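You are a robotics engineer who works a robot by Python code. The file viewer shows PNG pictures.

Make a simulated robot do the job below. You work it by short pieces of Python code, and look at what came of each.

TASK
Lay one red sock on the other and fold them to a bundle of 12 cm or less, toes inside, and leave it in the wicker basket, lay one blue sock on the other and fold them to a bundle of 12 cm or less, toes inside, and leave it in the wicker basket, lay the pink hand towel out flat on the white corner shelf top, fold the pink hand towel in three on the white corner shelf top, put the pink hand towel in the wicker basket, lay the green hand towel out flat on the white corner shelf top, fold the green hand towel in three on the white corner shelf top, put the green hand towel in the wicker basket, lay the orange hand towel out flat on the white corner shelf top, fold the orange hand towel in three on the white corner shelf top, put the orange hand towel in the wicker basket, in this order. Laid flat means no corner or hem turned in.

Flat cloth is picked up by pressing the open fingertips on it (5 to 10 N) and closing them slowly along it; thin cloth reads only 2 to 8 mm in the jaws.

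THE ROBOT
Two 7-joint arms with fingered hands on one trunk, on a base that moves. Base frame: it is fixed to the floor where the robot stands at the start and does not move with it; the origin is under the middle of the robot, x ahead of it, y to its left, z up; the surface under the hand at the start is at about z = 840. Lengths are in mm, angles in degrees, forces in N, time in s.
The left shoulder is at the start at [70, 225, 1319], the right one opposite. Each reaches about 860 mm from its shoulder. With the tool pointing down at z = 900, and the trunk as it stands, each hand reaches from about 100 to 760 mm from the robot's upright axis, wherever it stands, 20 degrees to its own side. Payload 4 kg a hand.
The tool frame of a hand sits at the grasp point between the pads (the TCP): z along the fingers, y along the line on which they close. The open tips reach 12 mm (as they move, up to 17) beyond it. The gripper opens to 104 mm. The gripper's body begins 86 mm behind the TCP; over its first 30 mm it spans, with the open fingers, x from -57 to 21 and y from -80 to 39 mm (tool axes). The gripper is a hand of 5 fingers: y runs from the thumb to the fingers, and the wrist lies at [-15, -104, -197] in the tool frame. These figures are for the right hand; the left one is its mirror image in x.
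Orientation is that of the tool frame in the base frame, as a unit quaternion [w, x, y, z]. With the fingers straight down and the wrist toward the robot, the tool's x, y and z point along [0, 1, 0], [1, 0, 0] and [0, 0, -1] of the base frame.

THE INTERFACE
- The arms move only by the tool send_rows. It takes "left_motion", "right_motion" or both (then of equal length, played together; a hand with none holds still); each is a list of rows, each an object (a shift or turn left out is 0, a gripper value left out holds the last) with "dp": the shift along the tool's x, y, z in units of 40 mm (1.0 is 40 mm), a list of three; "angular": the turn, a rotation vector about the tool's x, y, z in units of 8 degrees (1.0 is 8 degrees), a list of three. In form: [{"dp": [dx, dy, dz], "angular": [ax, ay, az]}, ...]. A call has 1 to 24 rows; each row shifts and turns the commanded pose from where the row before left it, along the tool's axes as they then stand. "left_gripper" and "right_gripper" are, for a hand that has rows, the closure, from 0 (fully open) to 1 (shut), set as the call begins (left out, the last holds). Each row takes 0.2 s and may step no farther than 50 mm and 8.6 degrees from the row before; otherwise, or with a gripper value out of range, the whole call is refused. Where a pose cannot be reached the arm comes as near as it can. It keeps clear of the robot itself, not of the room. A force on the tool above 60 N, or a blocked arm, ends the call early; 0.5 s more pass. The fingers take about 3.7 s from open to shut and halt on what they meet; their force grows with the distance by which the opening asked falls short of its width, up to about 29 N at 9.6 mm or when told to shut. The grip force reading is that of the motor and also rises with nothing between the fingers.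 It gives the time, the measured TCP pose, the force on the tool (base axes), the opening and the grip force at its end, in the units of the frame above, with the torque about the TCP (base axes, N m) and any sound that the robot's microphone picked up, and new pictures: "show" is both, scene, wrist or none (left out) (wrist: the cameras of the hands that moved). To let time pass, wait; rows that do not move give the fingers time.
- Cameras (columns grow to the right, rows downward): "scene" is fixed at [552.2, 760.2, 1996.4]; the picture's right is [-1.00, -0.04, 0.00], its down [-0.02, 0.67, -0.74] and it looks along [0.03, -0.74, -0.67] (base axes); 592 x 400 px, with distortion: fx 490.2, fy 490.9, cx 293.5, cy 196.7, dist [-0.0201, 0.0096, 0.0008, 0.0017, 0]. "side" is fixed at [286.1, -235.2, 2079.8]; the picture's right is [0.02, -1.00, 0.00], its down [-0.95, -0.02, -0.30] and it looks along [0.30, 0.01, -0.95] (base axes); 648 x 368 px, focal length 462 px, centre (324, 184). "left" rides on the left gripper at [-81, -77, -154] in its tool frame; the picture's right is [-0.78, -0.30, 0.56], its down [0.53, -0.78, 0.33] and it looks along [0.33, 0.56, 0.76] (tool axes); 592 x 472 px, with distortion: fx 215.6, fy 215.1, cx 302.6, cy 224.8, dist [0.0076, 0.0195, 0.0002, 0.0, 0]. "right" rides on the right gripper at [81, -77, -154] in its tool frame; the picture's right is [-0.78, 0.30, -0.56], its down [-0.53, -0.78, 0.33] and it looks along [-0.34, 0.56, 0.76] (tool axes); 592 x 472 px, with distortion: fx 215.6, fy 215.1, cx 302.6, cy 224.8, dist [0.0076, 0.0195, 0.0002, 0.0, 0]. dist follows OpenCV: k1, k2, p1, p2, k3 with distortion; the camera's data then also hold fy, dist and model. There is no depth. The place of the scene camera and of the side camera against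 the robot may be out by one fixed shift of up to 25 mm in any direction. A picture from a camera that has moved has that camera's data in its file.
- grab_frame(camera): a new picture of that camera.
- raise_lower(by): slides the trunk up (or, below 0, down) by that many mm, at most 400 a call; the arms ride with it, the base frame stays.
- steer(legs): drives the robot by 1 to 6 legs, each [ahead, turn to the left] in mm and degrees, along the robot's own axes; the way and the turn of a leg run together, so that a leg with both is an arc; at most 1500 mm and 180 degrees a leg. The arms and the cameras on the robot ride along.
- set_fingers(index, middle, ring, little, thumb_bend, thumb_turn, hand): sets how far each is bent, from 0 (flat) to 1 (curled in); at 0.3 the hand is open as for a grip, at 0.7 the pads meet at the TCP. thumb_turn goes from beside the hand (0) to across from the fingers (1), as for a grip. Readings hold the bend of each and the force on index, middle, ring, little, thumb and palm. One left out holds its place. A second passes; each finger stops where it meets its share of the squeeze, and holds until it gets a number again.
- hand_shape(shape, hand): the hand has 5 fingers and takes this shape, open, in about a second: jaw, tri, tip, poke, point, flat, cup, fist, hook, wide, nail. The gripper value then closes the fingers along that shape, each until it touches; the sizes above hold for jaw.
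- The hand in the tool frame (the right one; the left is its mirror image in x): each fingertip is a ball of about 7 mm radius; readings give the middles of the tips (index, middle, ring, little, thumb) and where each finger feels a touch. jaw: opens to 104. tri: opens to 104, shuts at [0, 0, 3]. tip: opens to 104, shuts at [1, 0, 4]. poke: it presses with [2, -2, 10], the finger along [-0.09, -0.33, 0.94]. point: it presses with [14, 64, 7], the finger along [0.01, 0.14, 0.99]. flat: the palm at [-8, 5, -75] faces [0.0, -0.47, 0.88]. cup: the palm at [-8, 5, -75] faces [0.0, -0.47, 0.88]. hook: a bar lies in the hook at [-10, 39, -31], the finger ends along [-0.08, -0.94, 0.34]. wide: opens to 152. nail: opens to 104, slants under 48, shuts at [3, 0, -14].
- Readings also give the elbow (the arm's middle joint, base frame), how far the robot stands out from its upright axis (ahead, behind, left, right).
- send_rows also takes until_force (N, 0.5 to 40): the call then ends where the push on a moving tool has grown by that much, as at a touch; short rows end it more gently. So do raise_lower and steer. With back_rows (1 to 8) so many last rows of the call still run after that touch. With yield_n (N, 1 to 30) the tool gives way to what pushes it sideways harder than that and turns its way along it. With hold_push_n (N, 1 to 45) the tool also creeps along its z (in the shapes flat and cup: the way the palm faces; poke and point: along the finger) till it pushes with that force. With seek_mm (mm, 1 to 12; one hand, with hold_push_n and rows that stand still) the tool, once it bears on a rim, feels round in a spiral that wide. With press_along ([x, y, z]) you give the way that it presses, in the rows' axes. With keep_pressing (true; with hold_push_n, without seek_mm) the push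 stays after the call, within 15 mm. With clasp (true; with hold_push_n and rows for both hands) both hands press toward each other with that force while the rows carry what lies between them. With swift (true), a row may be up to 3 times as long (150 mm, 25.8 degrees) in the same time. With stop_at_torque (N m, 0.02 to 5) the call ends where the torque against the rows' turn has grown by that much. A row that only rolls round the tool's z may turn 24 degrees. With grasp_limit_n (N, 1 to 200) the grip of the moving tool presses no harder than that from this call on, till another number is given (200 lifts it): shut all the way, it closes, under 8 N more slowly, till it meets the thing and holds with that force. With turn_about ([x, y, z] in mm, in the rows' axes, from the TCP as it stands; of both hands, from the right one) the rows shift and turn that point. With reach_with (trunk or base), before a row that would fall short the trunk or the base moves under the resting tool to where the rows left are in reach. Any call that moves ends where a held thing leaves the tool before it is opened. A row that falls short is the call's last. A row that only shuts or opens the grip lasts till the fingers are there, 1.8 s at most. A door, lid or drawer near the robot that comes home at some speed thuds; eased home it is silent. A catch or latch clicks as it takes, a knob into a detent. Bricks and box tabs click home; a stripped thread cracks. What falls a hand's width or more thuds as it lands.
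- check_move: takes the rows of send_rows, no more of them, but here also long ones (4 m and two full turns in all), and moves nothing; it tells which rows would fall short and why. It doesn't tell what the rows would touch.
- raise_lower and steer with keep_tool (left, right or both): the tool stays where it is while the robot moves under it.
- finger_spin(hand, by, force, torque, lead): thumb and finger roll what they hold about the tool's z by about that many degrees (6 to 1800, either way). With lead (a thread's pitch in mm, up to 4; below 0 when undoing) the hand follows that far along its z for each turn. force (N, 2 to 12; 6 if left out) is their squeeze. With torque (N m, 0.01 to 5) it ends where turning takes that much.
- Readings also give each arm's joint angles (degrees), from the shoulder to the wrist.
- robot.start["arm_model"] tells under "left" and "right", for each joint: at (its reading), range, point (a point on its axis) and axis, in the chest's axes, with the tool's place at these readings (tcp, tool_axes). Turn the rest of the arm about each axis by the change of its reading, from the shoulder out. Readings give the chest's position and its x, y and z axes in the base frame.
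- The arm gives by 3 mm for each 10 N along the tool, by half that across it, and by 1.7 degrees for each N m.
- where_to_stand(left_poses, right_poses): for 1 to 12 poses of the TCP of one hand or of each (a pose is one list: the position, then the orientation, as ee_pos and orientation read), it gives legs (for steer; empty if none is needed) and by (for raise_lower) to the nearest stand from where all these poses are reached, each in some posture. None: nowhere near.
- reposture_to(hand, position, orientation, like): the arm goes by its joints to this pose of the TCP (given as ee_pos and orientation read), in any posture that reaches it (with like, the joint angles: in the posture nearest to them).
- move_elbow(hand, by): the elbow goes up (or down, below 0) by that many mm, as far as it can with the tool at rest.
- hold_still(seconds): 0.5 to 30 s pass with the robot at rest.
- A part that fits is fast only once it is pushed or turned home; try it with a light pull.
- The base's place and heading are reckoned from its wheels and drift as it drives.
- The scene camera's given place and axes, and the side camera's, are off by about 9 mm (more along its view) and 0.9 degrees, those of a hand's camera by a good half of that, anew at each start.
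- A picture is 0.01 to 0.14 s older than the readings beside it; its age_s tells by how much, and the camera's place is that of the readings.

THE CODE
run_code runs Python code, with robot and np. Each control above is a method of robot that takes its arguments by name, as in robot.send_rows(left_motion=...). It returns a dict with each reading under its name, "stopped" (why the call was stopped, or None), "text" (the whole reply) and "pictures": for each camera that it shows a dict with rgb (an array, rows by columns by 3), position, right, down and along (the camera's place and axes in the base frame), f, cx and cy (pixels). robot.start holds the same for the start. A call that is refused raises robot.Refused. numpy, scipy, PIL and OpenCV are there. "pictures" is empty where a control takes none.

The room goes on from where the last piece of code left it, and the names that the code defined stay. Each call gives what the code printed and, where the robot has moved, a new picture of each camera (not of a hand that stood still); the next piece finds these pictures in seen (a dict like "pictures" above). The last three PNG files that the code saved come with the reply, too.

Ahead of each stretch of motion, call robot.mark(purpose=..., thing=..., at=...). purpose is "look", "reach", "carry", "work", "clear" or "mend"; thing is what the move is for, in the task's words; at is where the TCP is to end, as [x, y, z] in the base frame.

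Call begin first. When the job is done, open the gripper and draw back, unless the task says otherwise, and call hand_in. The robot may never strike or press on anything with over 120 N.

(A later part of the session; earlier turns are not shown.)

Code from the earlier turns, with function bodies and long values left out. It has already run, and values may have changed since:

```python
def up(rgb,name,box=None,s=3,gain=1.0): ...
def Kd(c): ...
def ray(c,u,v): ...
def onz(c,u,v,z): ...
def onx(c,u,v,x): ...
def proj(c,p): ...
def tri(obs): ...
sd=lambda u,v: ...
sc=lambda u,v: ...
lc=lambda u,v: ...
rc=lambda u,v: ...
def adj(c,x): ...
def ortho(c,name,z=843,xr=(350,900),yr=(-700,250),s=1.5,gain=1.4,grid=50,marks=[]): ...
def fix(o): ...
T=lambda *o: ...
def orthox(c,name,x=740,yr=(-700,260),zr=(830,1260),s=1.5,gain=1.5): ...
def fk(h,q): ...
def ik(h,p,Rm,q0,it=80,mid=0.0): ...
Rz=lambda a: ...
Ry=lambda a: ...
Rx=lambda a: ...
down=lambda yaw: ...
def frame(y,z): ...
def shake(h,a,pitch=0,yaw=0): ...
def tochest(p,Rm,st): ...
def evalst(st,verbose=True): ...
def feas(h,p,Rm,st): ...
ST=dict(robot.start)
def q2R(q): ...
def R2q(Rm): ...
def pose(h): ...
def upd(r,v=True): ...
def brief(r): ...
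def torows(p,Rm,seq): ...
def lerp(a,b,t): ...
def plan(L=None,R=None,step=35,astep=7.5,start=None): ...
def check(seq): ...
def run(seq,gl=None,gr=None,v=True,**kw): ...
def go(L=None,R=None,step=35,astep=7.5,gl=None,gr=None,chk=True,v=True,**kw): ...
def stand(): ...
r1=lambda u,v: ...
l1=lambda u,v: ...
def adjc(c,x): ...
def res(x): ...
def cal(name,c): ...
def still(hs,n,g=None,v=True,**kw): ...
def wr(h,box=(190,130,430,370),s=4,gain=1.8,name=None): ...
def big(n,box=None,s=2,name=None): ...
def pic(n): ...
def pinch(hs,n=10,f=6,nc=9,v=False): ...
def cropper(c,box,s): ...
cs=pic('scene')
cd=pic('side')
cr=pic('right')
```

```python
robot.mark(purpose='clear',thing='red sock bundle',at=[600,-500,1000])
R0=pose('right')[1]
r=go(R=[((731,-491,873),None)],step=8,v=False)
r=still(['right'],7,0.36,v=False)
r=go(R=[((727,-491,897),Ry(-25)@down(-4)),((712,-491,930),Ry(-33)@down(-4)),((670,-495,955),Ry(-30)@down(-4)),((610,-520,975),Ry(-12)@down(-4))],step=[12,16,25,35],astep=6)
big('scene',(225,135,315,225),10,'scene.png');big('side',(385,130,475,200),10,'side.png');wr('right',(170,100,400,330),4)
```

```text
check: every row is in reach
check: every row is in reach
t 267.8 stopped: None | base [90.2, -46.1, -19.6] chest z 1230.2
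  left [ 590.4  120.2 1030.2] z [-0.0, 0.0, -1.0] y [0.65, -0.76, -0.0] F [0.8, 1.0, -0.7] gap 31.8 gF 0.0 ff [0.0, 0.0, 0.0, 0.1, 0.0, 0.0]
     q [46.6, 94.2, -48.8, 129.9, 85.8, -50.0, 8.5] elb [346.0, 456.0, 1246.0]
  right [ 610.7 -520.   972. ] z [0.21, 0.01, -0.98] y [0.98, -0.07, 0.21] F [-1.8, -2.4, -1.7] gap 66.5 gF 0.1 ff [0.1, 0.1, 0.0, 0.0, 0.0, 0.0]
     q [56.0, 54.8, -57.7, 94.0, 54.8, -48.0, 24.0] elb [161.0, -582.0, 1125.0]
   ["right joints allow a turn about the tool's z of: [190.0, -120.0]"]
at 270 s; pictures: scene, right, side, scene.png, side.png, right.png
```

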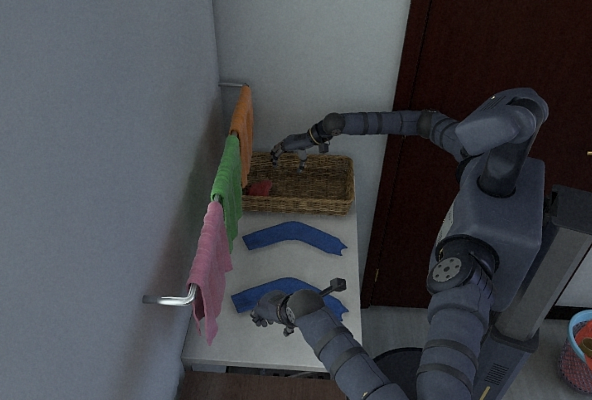

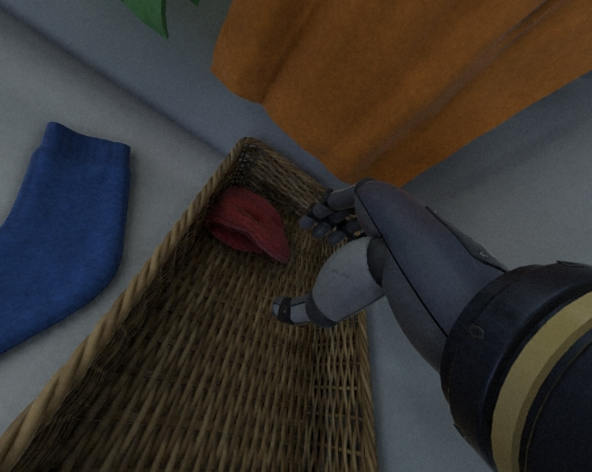

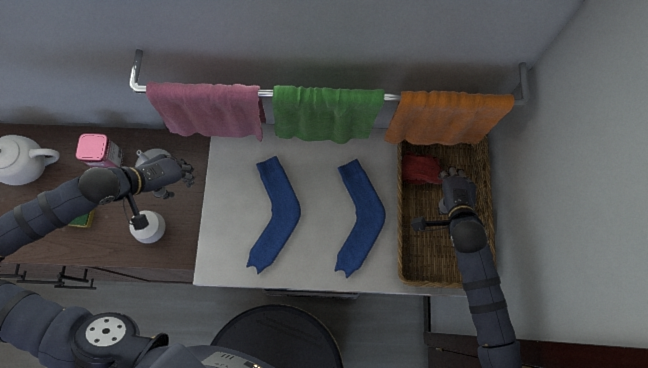

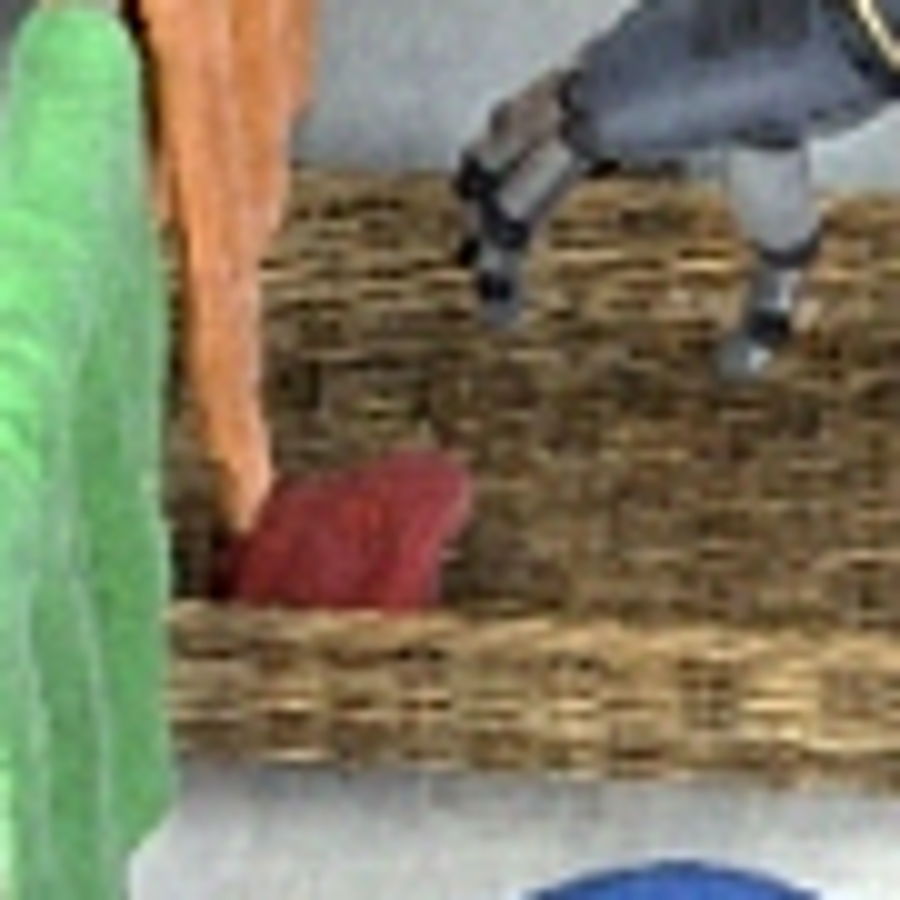

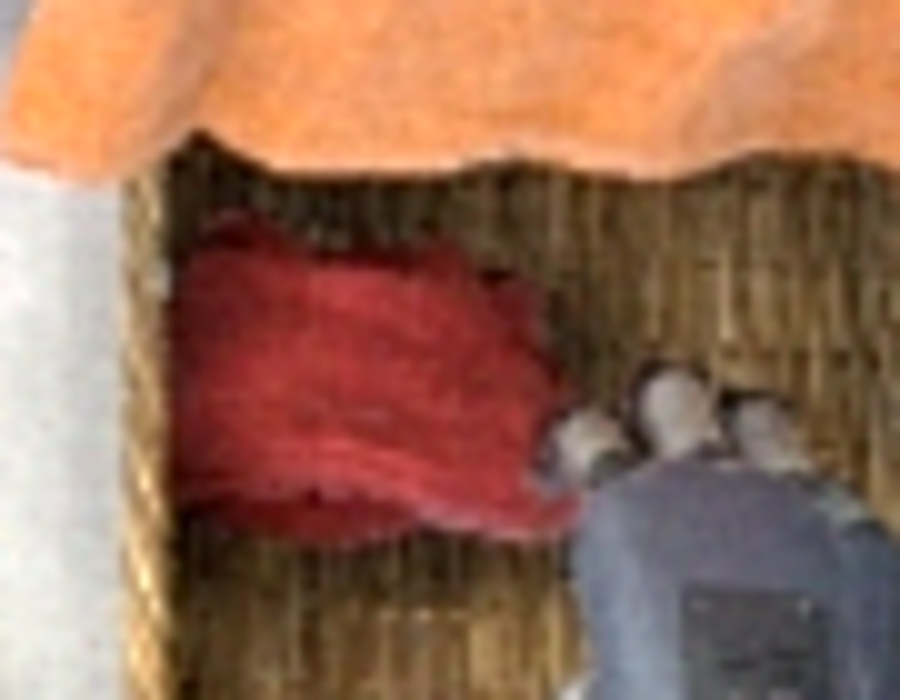

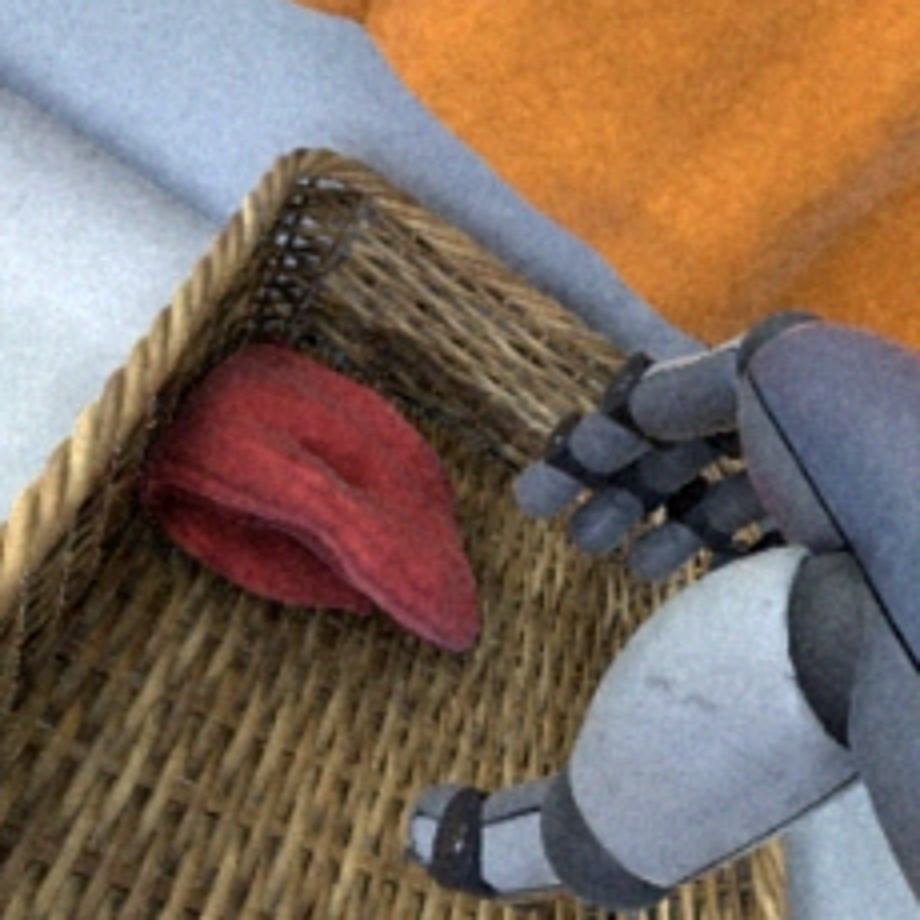

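```python
cd=pic('side');cr=pic('right');cs=pic('scene')
ortho(cd,'o1.png',z=870,xr=(630,810),yr=(-600,-400),s=5,gain=2.2,grid=20)
ortho(cr,'o2.png',z=870,xr=(630,810),yr=(-600,-400),s=5,gain=3,grid=20)
print(tri([(cr,170+462/4,100+648/4),(cs,225+46.8,135+47.5)]))
```

```text
(array([ 665.9, -556.9,  874.9]), [2.4, 2.4])
at 270 s; pictures: o1.png, o2.png
```

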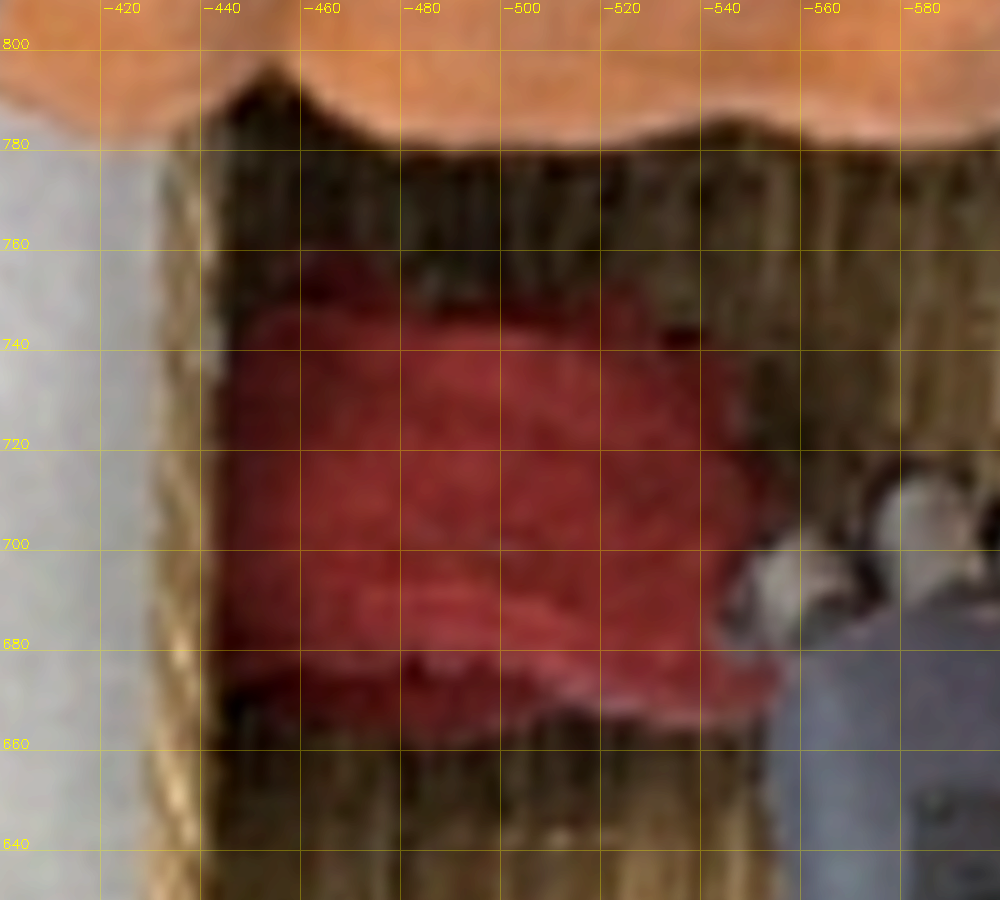

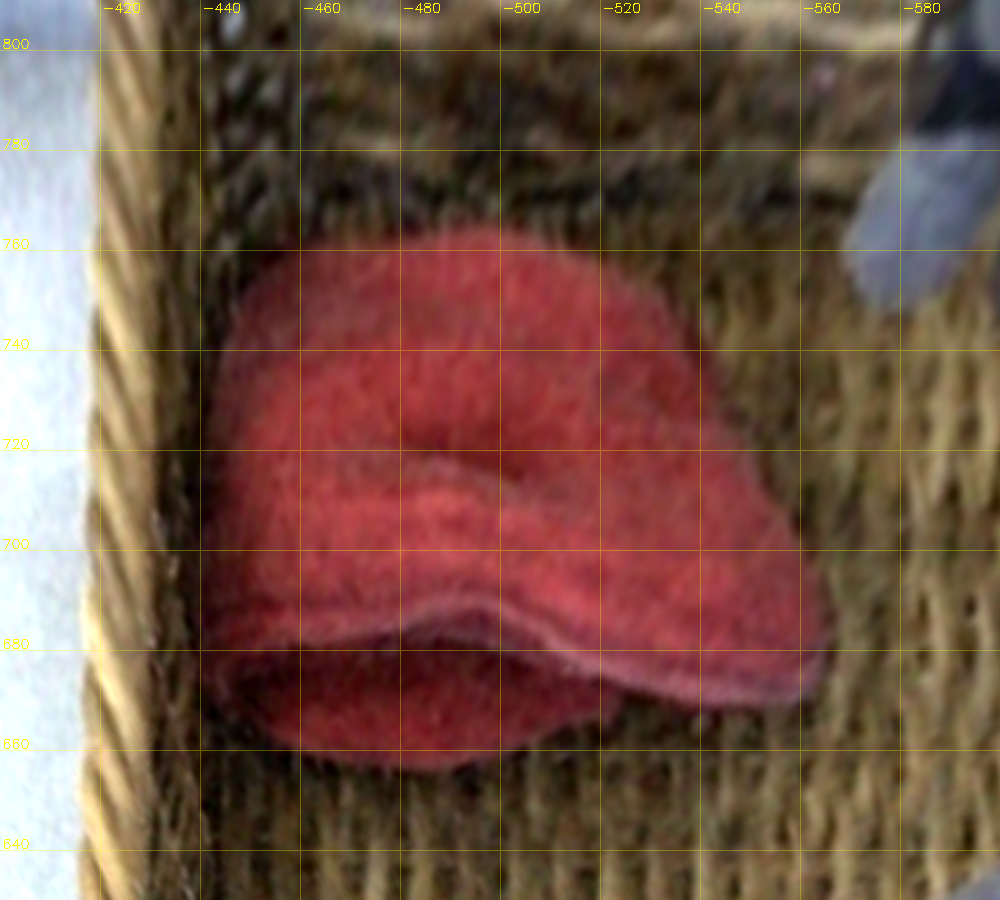

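```python
robot.mark(purpose='work',thing='red sock bundle',at=[708,-529,863])
Rp=Ry(-7)@down(-14)
r=go(R=[((645,-560,925),Ry(-12)@down(-10)),((675,-583,885),Rp),((694,-586,864),Rp)],step=[25,20,12],gr=.65,v=True)
r=go(R=[((708,-529,863),Rp)],step=8)
big('side',(385,130,475,200),10,'side.png');wr('right',(170,150,400,380),4)
```

```text
check: every row is in reach
t 272.1 stopped: None | base [90.2, -46.1, -19.6] chest z 1230.2
  left [ 590.6  120.4 1030.1] z [-0.0, 0.0, -1.0] y [0.65, -0.76, -0.0] F [0.6, -0.5, 0.2] gap 31.8 gF 0.0 ff [0.0, 0.0, 0.0, 0.0, 0.1, 0.1]
     q [46.6, 94.2, -48.8, 129.9, 85.8, -50.0, 8.5] elb [346.0, 456.0, 1246.0]
  right [ 693.8 -586.2  864.8] z [0.12, -0.0, -0.99] y [0.96, -0.24, 0.12] F [-2.0, -3.0, 0.1] gap 38.1 gF 0.2 ff [0.1, 0.0, 0.1, 0.0, 0.2, 0.0]
     q [59.3, 33.4, -59.5, 51.1, 57.3, -39.6, 9.9] elb [263.0, -520.0, 1093.0]
   ["right joints allow a turn about the tool's z of: [80.0, -30.0]"]
check: every row is in reach
t 274.0 stopped: None | base [90.2, -46.1, -19.6] chest z 1229.5
  left [ 590.5  120.4 1030.2] z [-0.0, 0.0, -1.0] y [0.65, -0.76, -0.0] F [0.9, -0.4, -0.2] gap 31.8 gF 0.1 ff [0.0, 0.0, 0.0, 0.1, 0.0, 0.0]
     q [46.7, 94.2, -48.7, 129.9, 85.9, -50.1, 8.5] elb [346.0, 456.0, 1245.0]
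  right [ 708.4 -529.4  862.6] z [0.12, -0.0, -0.99] y [0.96, -0.24, 0.12] F [-2.7, -3.9, -1.5] gap 38.1 gF 0.1 ff [0.0, 0.1, 0.0, 0.1, 0.1, 0.2]
     q [59.1, 30.9, -62.5, 56.9, 48.2, -42.0, 23.2] elb [272.0, -509.0, 1087.0]
   ["right joints allow a turn about the tool's z of: [80.0, -40.0]"]
at 274 s; pictures: scene, right, side, side.png, right.png
```

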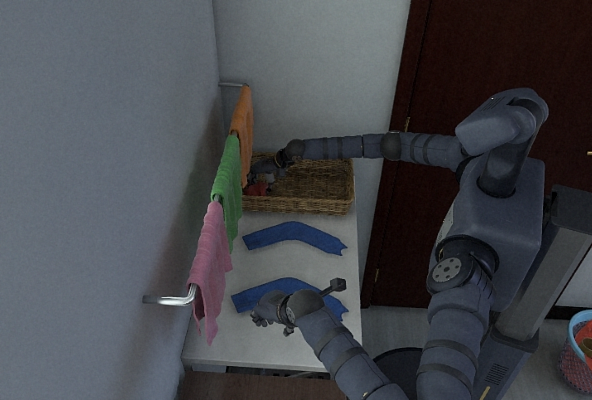

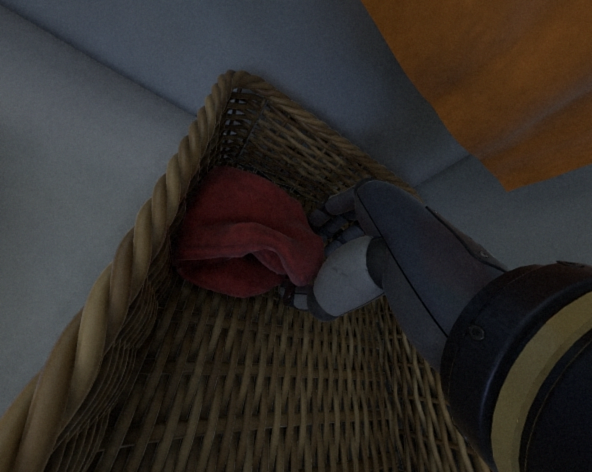

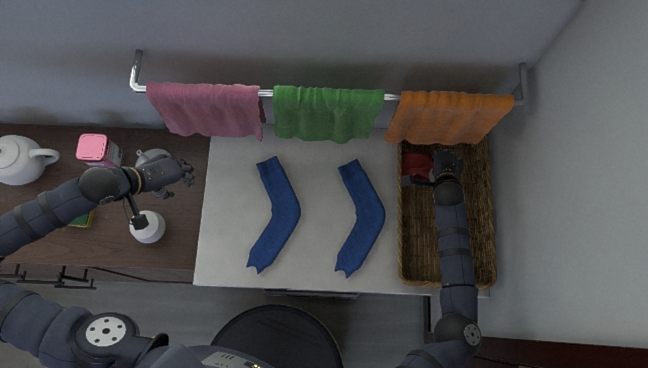

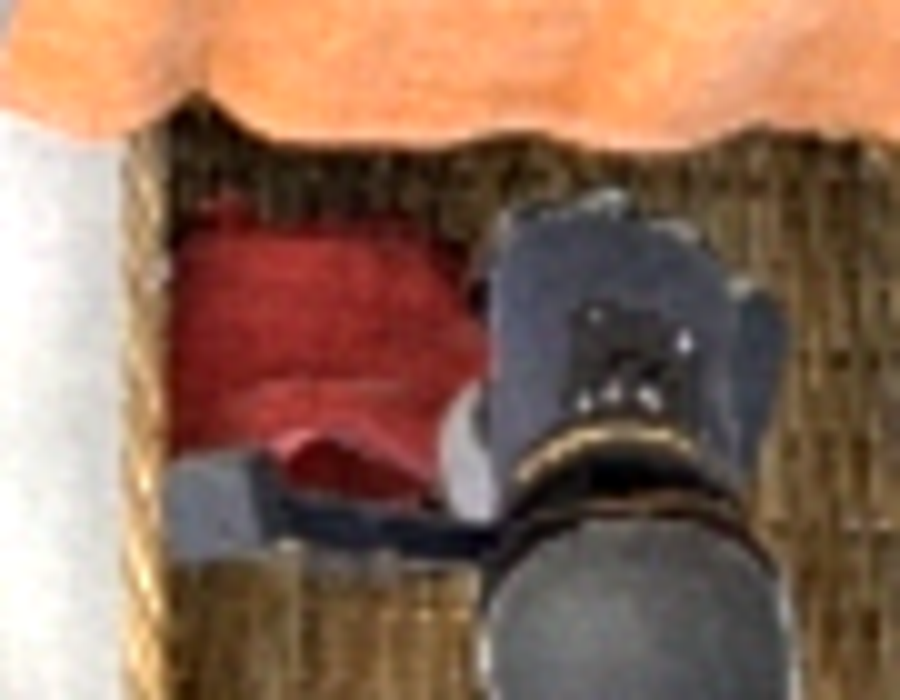

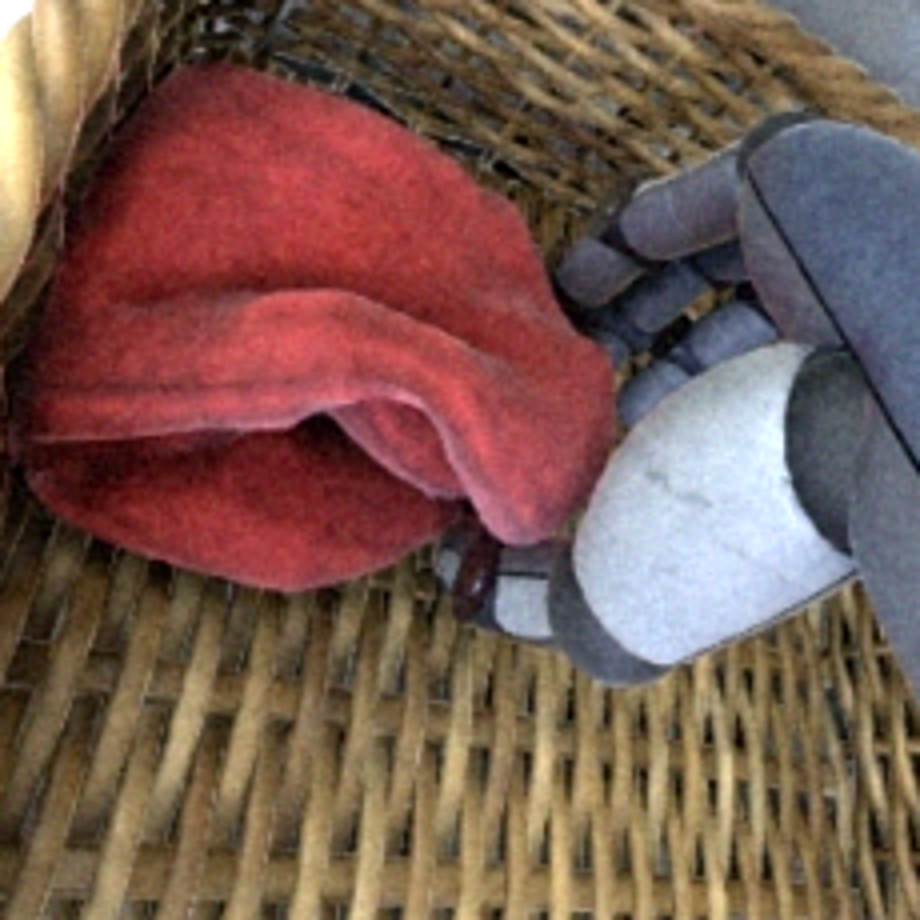

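```python
r=go(R=[((707,-512,863),Rp)],step=6,v=False)
robot.mark(purpose='clear',thing='red sock bundle',at=[580,-490,975])
r=go(R=[((700,-545,866),Rp),((682,-555,890),Rp),((640,-535,935),Rp),((580,-490,975),down(0))],step=[12,16,25,35],astep=6)
cd=pic('side');cr=pic('right');cs=pic('scene')
ortho(cd,'o1.png',z=870,xr=(630,810),yr=(-600,-400),s=5,gain=2.2,grid=20)
ortho(cr,'o2.png',z=870,xr=(630,810),yr=(-600,-400),s=5,gain=3,grid=20)
big('scene',(225,135,315,225),10,'scene.png')
```

```text
check: every row is in reach
check: every row is in reach
t 278.3 stopped: None | base [90.2, -46.1, -19.6] chest z 1230.9
  left [ 590.7  120.1 1030.1] z [-0.0, 0.0, -1.0] y [0.65, -0.76, -0.0] F [-0.7, -0.2, -1.6] gap 31.8 gF 0.1 ff [0.0, 0.0, 0.1, 0.0, 0.0, 0.0]
     q [46.6, 94.1, -48.9, 129.9, 85.7, -49.9, 8.5] elb [346.0, 456.0, 1247.0]
  right [ 580.2 -490.6  975.1] z [-0.0, 0.0, -1.0] y [1.0, 0.0, -0.0] F [-2.5, -1.8, -1.8] gap 38.1 gF 0.0 ff [0.0, 0.0, 0.1, 0.1, 0.0, 0.1]
     q [60.6, 53.2, -59.4, 96.1, 62.0, -62.8, 19.4] elb [177.0, -581.0, 1136.0]
   ["right joints allow a turn about the tool's z of: [180.0, -120.0]"]
at 278 s; pictures: scene, right, side, o1.png, o2.png, scene.png
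```

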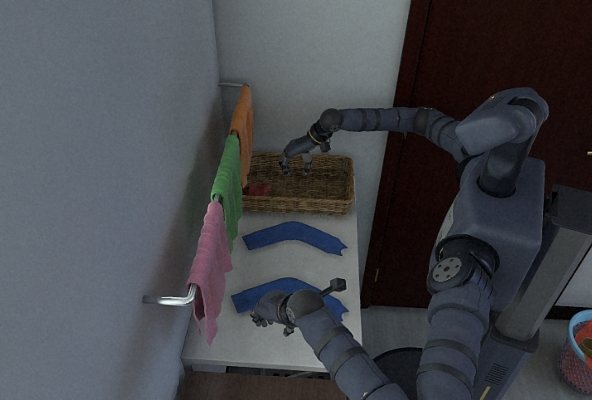

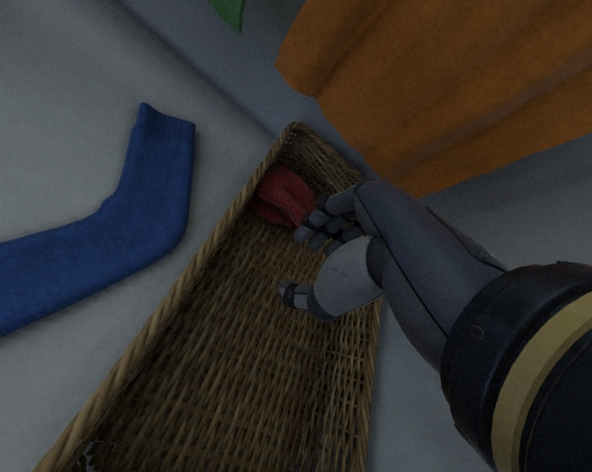

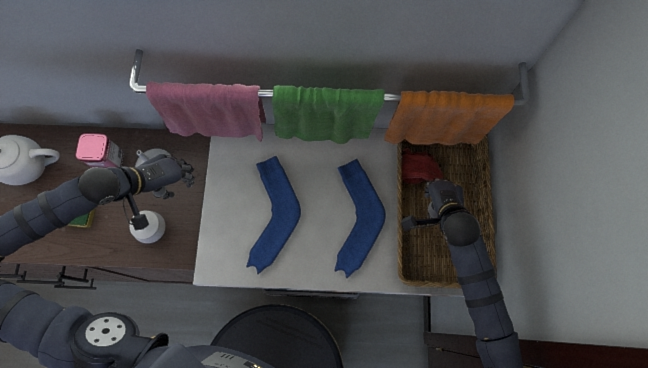

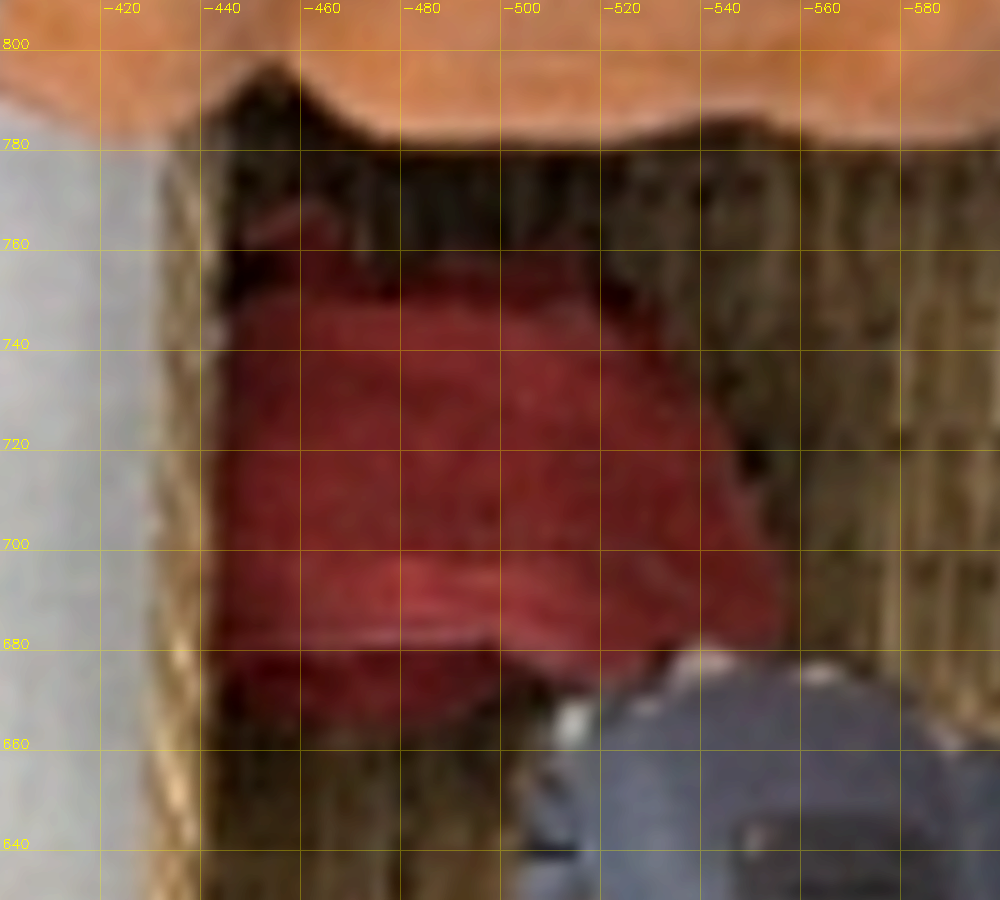

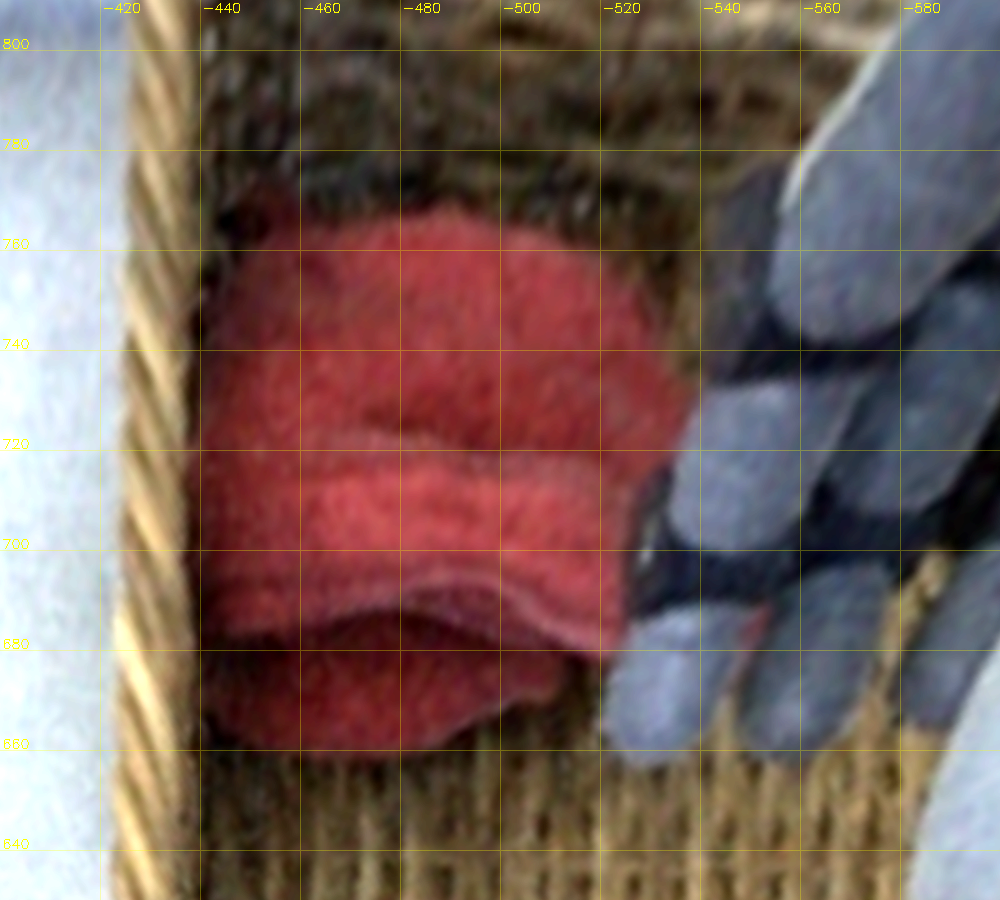

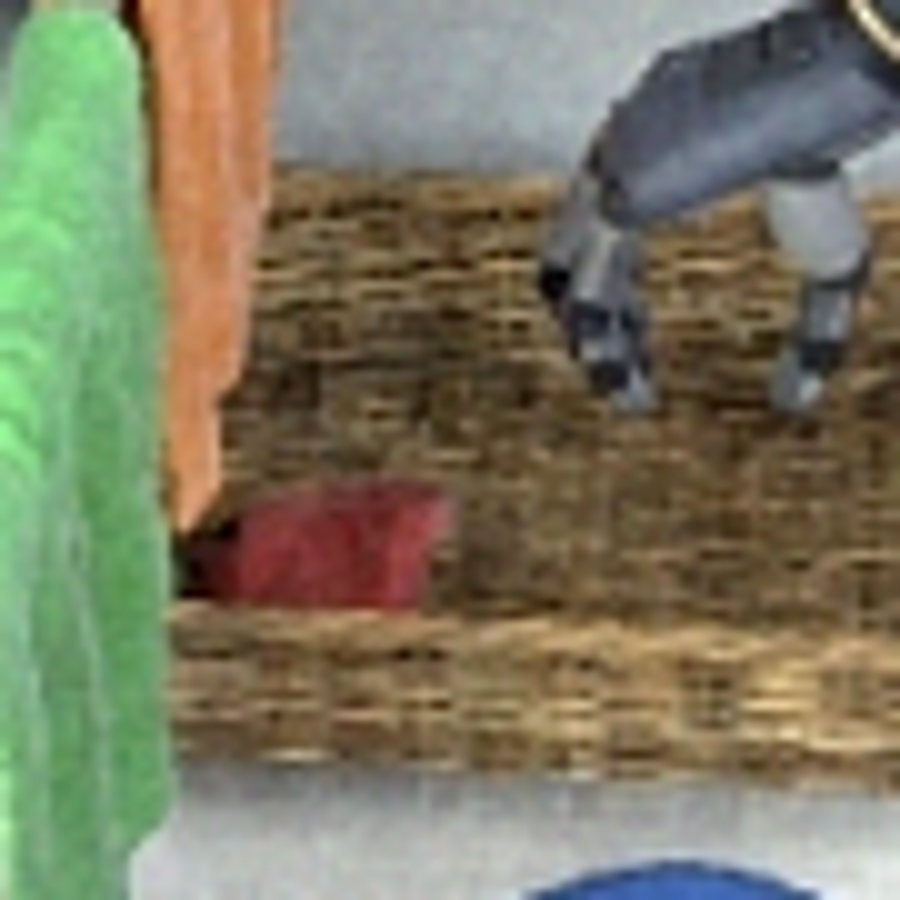

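```python
robot.mark(purpose='mend',thing='red sock bundle',at=[716,-473,862])
r=go(R=[((660,-476,935),Ry(-18)@down(-5)),((703,-473,900),Ry(-20)@down(-5)),((716,-473,880),Ry(-10)@down(-5)),((717,-473,868),Ry(-3)@down(-5))],step=[20,14,10,8],astep=4,gr=.08)
wr('right',(170,150,400,380),4)
```

```text
check: every row is in reach
t 281.5 stopped: None | base [90.2, -46.1, -19.6] chest z 1229.5
  left [ 590.7  120.5 1030. ] z [-0.0, 0.0, -1.0] y [0.65, -0.76, -0.0] F [-0.3, -0.6, -2.1] gap 31.8 gF 0.0 ff [0.1, 0.1, 0.1, 0.0, 0.0, 0.1]
     q [46.7, 94.2, -48.7, 129.9, 85.9, -50.1, 8.5] elb [346.0, 456.0, 1245.0]
  right [ 717.6 -473.   868.7] z [0.06, 0.0, -1.0] y [0.99, -0.09, 0.06] F [-2.6, -2.7, 0.2] gap 96.1 gF 0.0 ff [0.0, 0.0, 0.0, 0.1, 0.1, 0.0]
     q [61.6, 27.2, -65.1, 57.7, 53.0, -45.9, 16.2] elb [292.0, -496.0, 1093.0]
   ["right joints allow a turn about the tool's z of: [80.0, -40.0]"]
at 282 s; pictures: scene, right, side, right.png
```

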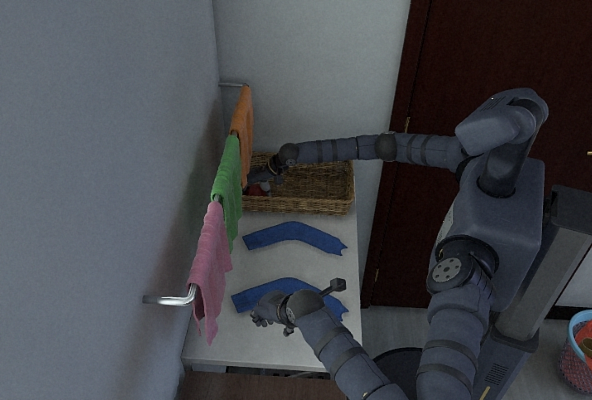

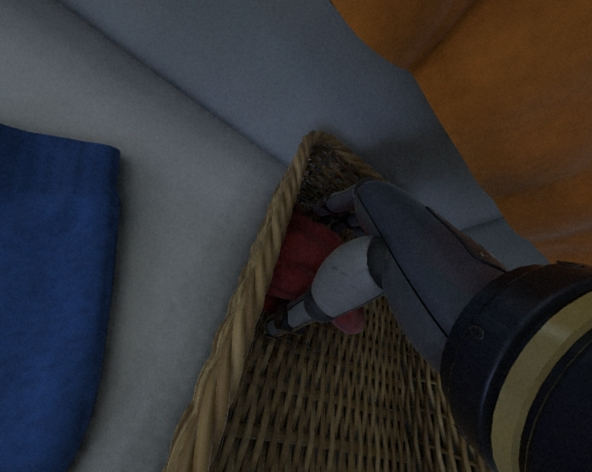

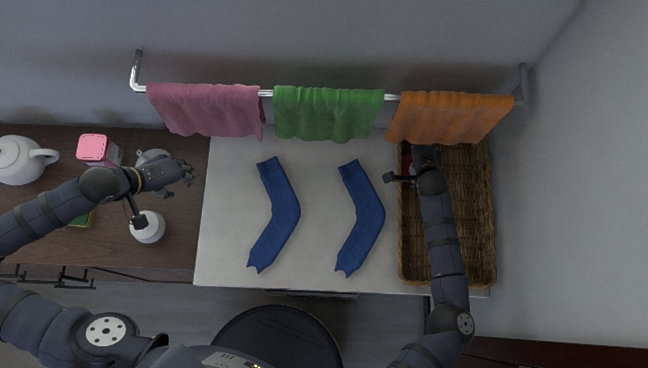

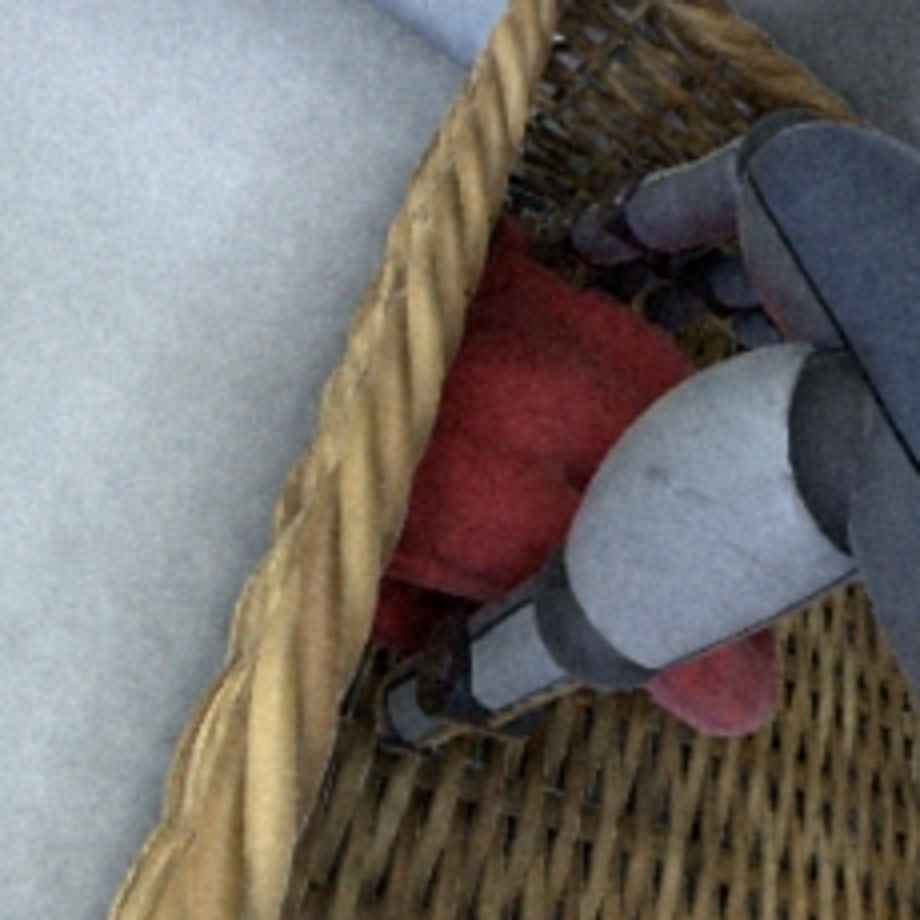

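```python
r=still(['right'],8,None,hold_push_n=4)
r=still(['right'],12,0.72,hold_push_n=3)
print(ST['right_fingertips'])
wr('right',(170,150,400,380),4)
```

```text
t 287.2 stopped: None | base [90.2, -46.1, -19.6] chest z 1229.5
  left [ 590.3  120.4 1030.2] z [-0.0, 0.0, -1.0] y [0.65, -0.76, -0.0] F [-0.4, -0.6, -2.1] gap 31.8 gF 0.1 ff [0.1, 0.1, 0.0, 0.1, 0.0, 0.0]
     q [46.7, 94.2, -48.7, 129.9, 85.9, -50.1, 8.5] elb [346.0, 456.0, 1245.0]
  right [ 718.1 -472.7  860.5] z [0.06, -0.0, -1.0] y [0.99, -0.09, 0.06] F [-1.8, -1.6, 1.9] gap 96.1 gF 0.0 ff [0.0, 0.0, 0.0, 0.0, 1.1, 0.0]
     q [61.0, 26.6, -65.2, 56.4, 52.8, -44.9, 15.7] elb [293.0, -493.0, 1090.0]
   ["right joints allow a turn about the tool's z of: [80.0, -40.0]"]
t 291.9 stopped: None | base [90.2, -46.1, -19.6] chest z 1229.5
  left [ 590.1  120.6 1030.3] z [-0.0, 0.0, -1.0] y [0.65, -0.76, -0.0] F [-0.3, -0.6, -2.1] gap 31.8 gF 0.0 ff [0.0, 0.0, 0.0, 0.0, 0.0, 0.0]
     q [46.7, 94.2, -48.7, 129.9, 85.9, -50.1, 8.5] elb [346.0, 456.0, 1245.0]
  right [ 717.7 -472.4  861.5] z [0.06, -0.0, -1.0] y [0.99, -0.09, 0.06] F [-1.7, -2.0, 3.0] gap 8.2 gF 0.4 ff [0.0, 0.0, 0.0, 0.0, 0.0, 0.0]
     q [61.1, 26.6, -65.0, 56.5, 52.9, -45.1, 15.7] elb [293.0, -493.0, 1090.0]
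   ["right joints allow a turn about the tool's z of: [80.0, -40.0]"]
[[5.5, 7.7, 4.4], [-10.9, 8.6, 4.0], [-27.0, 2.8, 1.0], [-42.4, 3.6, -11.6], [0.4, -16.6, 2.5]]
at 293 s; pictures: scene, right, side, right.png
```

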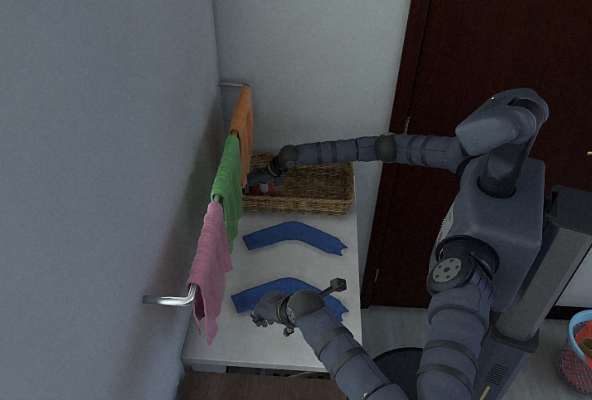

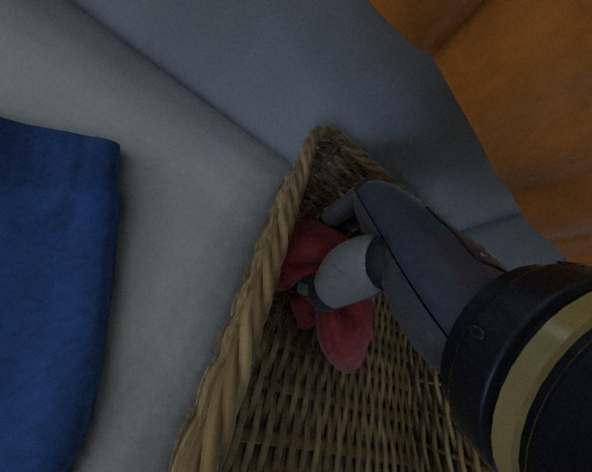

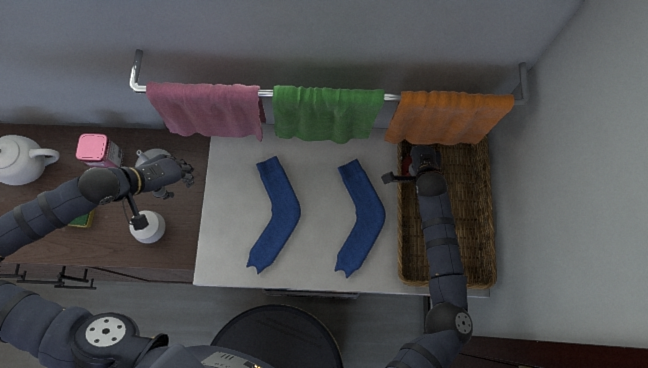

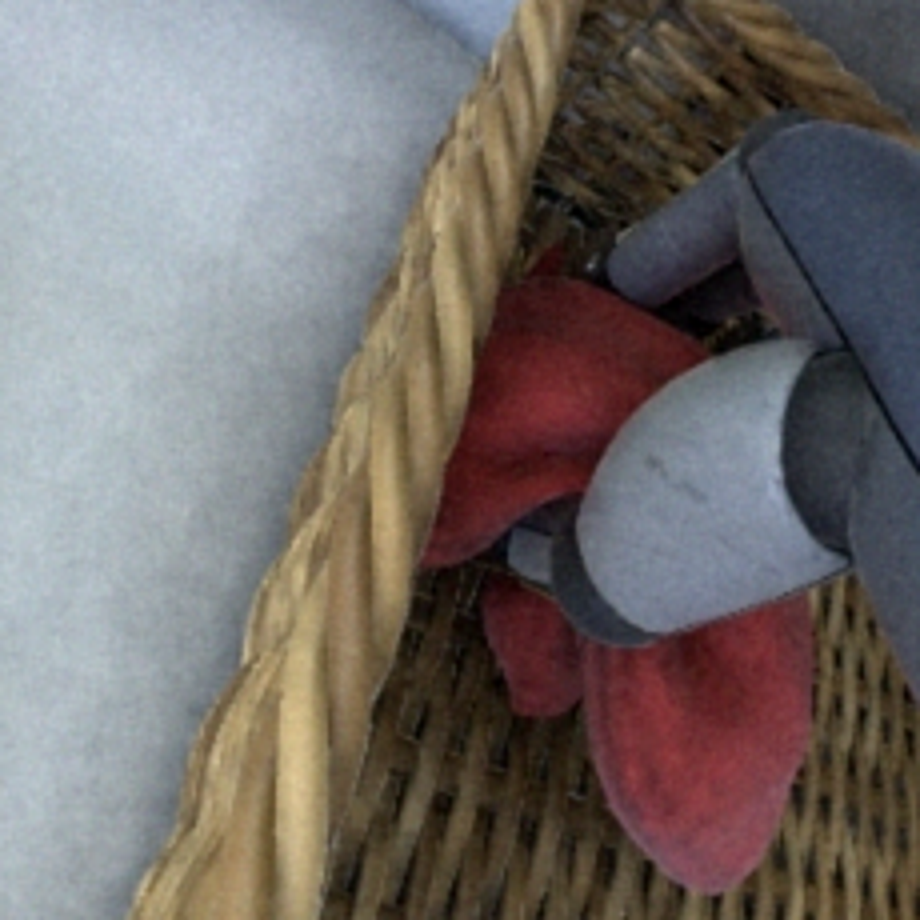

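```python
def qsol(h,p,Rm,q0=None,st=None):
    pc,Rc=tochest(np.array(p,float),Rm,st or stand())
    q,e,a,P_=ik(h,pc,Rc,q0 if q0 is not None else ST[h+'_joint angles'])
    return np.round(q).tolist(),round(e,1),round(a,1)
for yaw in (10,20,30):
  for roll in (0,-12):
    Rm=Rx(roll)@Ry(-8)@down(yaw);p=np.array([724,-585,868.])
    print(yaw,roll,qsol('right',p,Rm),'wrist',(p+Rm@[-15,-104,-197]).round(),check(plan(R=[(p,Rm)])))
cr=pic('right');cs=pic('scene');big('scene',(225,135,315,225),10,'scene.png')
```

```text
check: every row is in reach
10 0 ([71.0, 16.0, -51.0, 7.0, 93.0, -45.0, -61.0], np.float64(0.7), np.float64(0.2)) wrist [ 598. -618. 1049.] True
check: every row is in reach
10 -12 ([65.0, 25.0, -63.0, 35.0, 75.0, -37.0, -34.0], np.float64(0.1), np.float64(0.0)) wrist [ 598. -579. 1052.] True
check: right hand would fall short: row 4 (row 4: the arm is stretched; short by 21.0 mm and 4.0 degrees; the last pose is in reach with the trunk moved by -100.0 mm; with reach_with the robot looks for a place from which the rows are in reach)
20 0 ([67.0, 23.0, -60.0, 24.0, 100.0, -47.0, -61.0], np.float64(23.1), np.float64(0.8)) wrist [ 605. -635. 1050.] False
check: every row is in reach
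20 -12 ([68.0, 21.0, -59.0, 23.0, 86.0, -43.0, -58.0], np.float64(0.0), np.float64(0.0)) wrist [ 605. -596. 1057.] True
check: right hand would fall short: row 4, 5 (row 4: the arm is stretched; short by 11.0 mm and 3.0 degrees; no clear posture reaches the last pose from here; it does with the base 100.0 mm ahead and 0.0 to the left; with reach_with the robot looks for a place from which the rows are in reach)
30 0 ([66.0, 23.0, -57.0, 24.0, 101.0, -53.0, -71.0], np.float64(39.0), np.float64(1.0)) wrist [ 615. -650. 1052.] False
check: right hand would fall short: row 6 (row 6: the arm is stretched; short by 13.0 mm and 4.0 degrees; the last pose is in reach with the trunk moved by -50.0 mm; with reach_with the robot looks for a place from which the rows are in reach)
30 -12 ([75.0, 10.0, -55.0, 4.0, 96.0, -49.0, -87.0], np.float64(53.7), np.float64(7.0)) wrist [ 615. -610. 1061.] False
at 299 s; pictures: scene, side, scene.png
```

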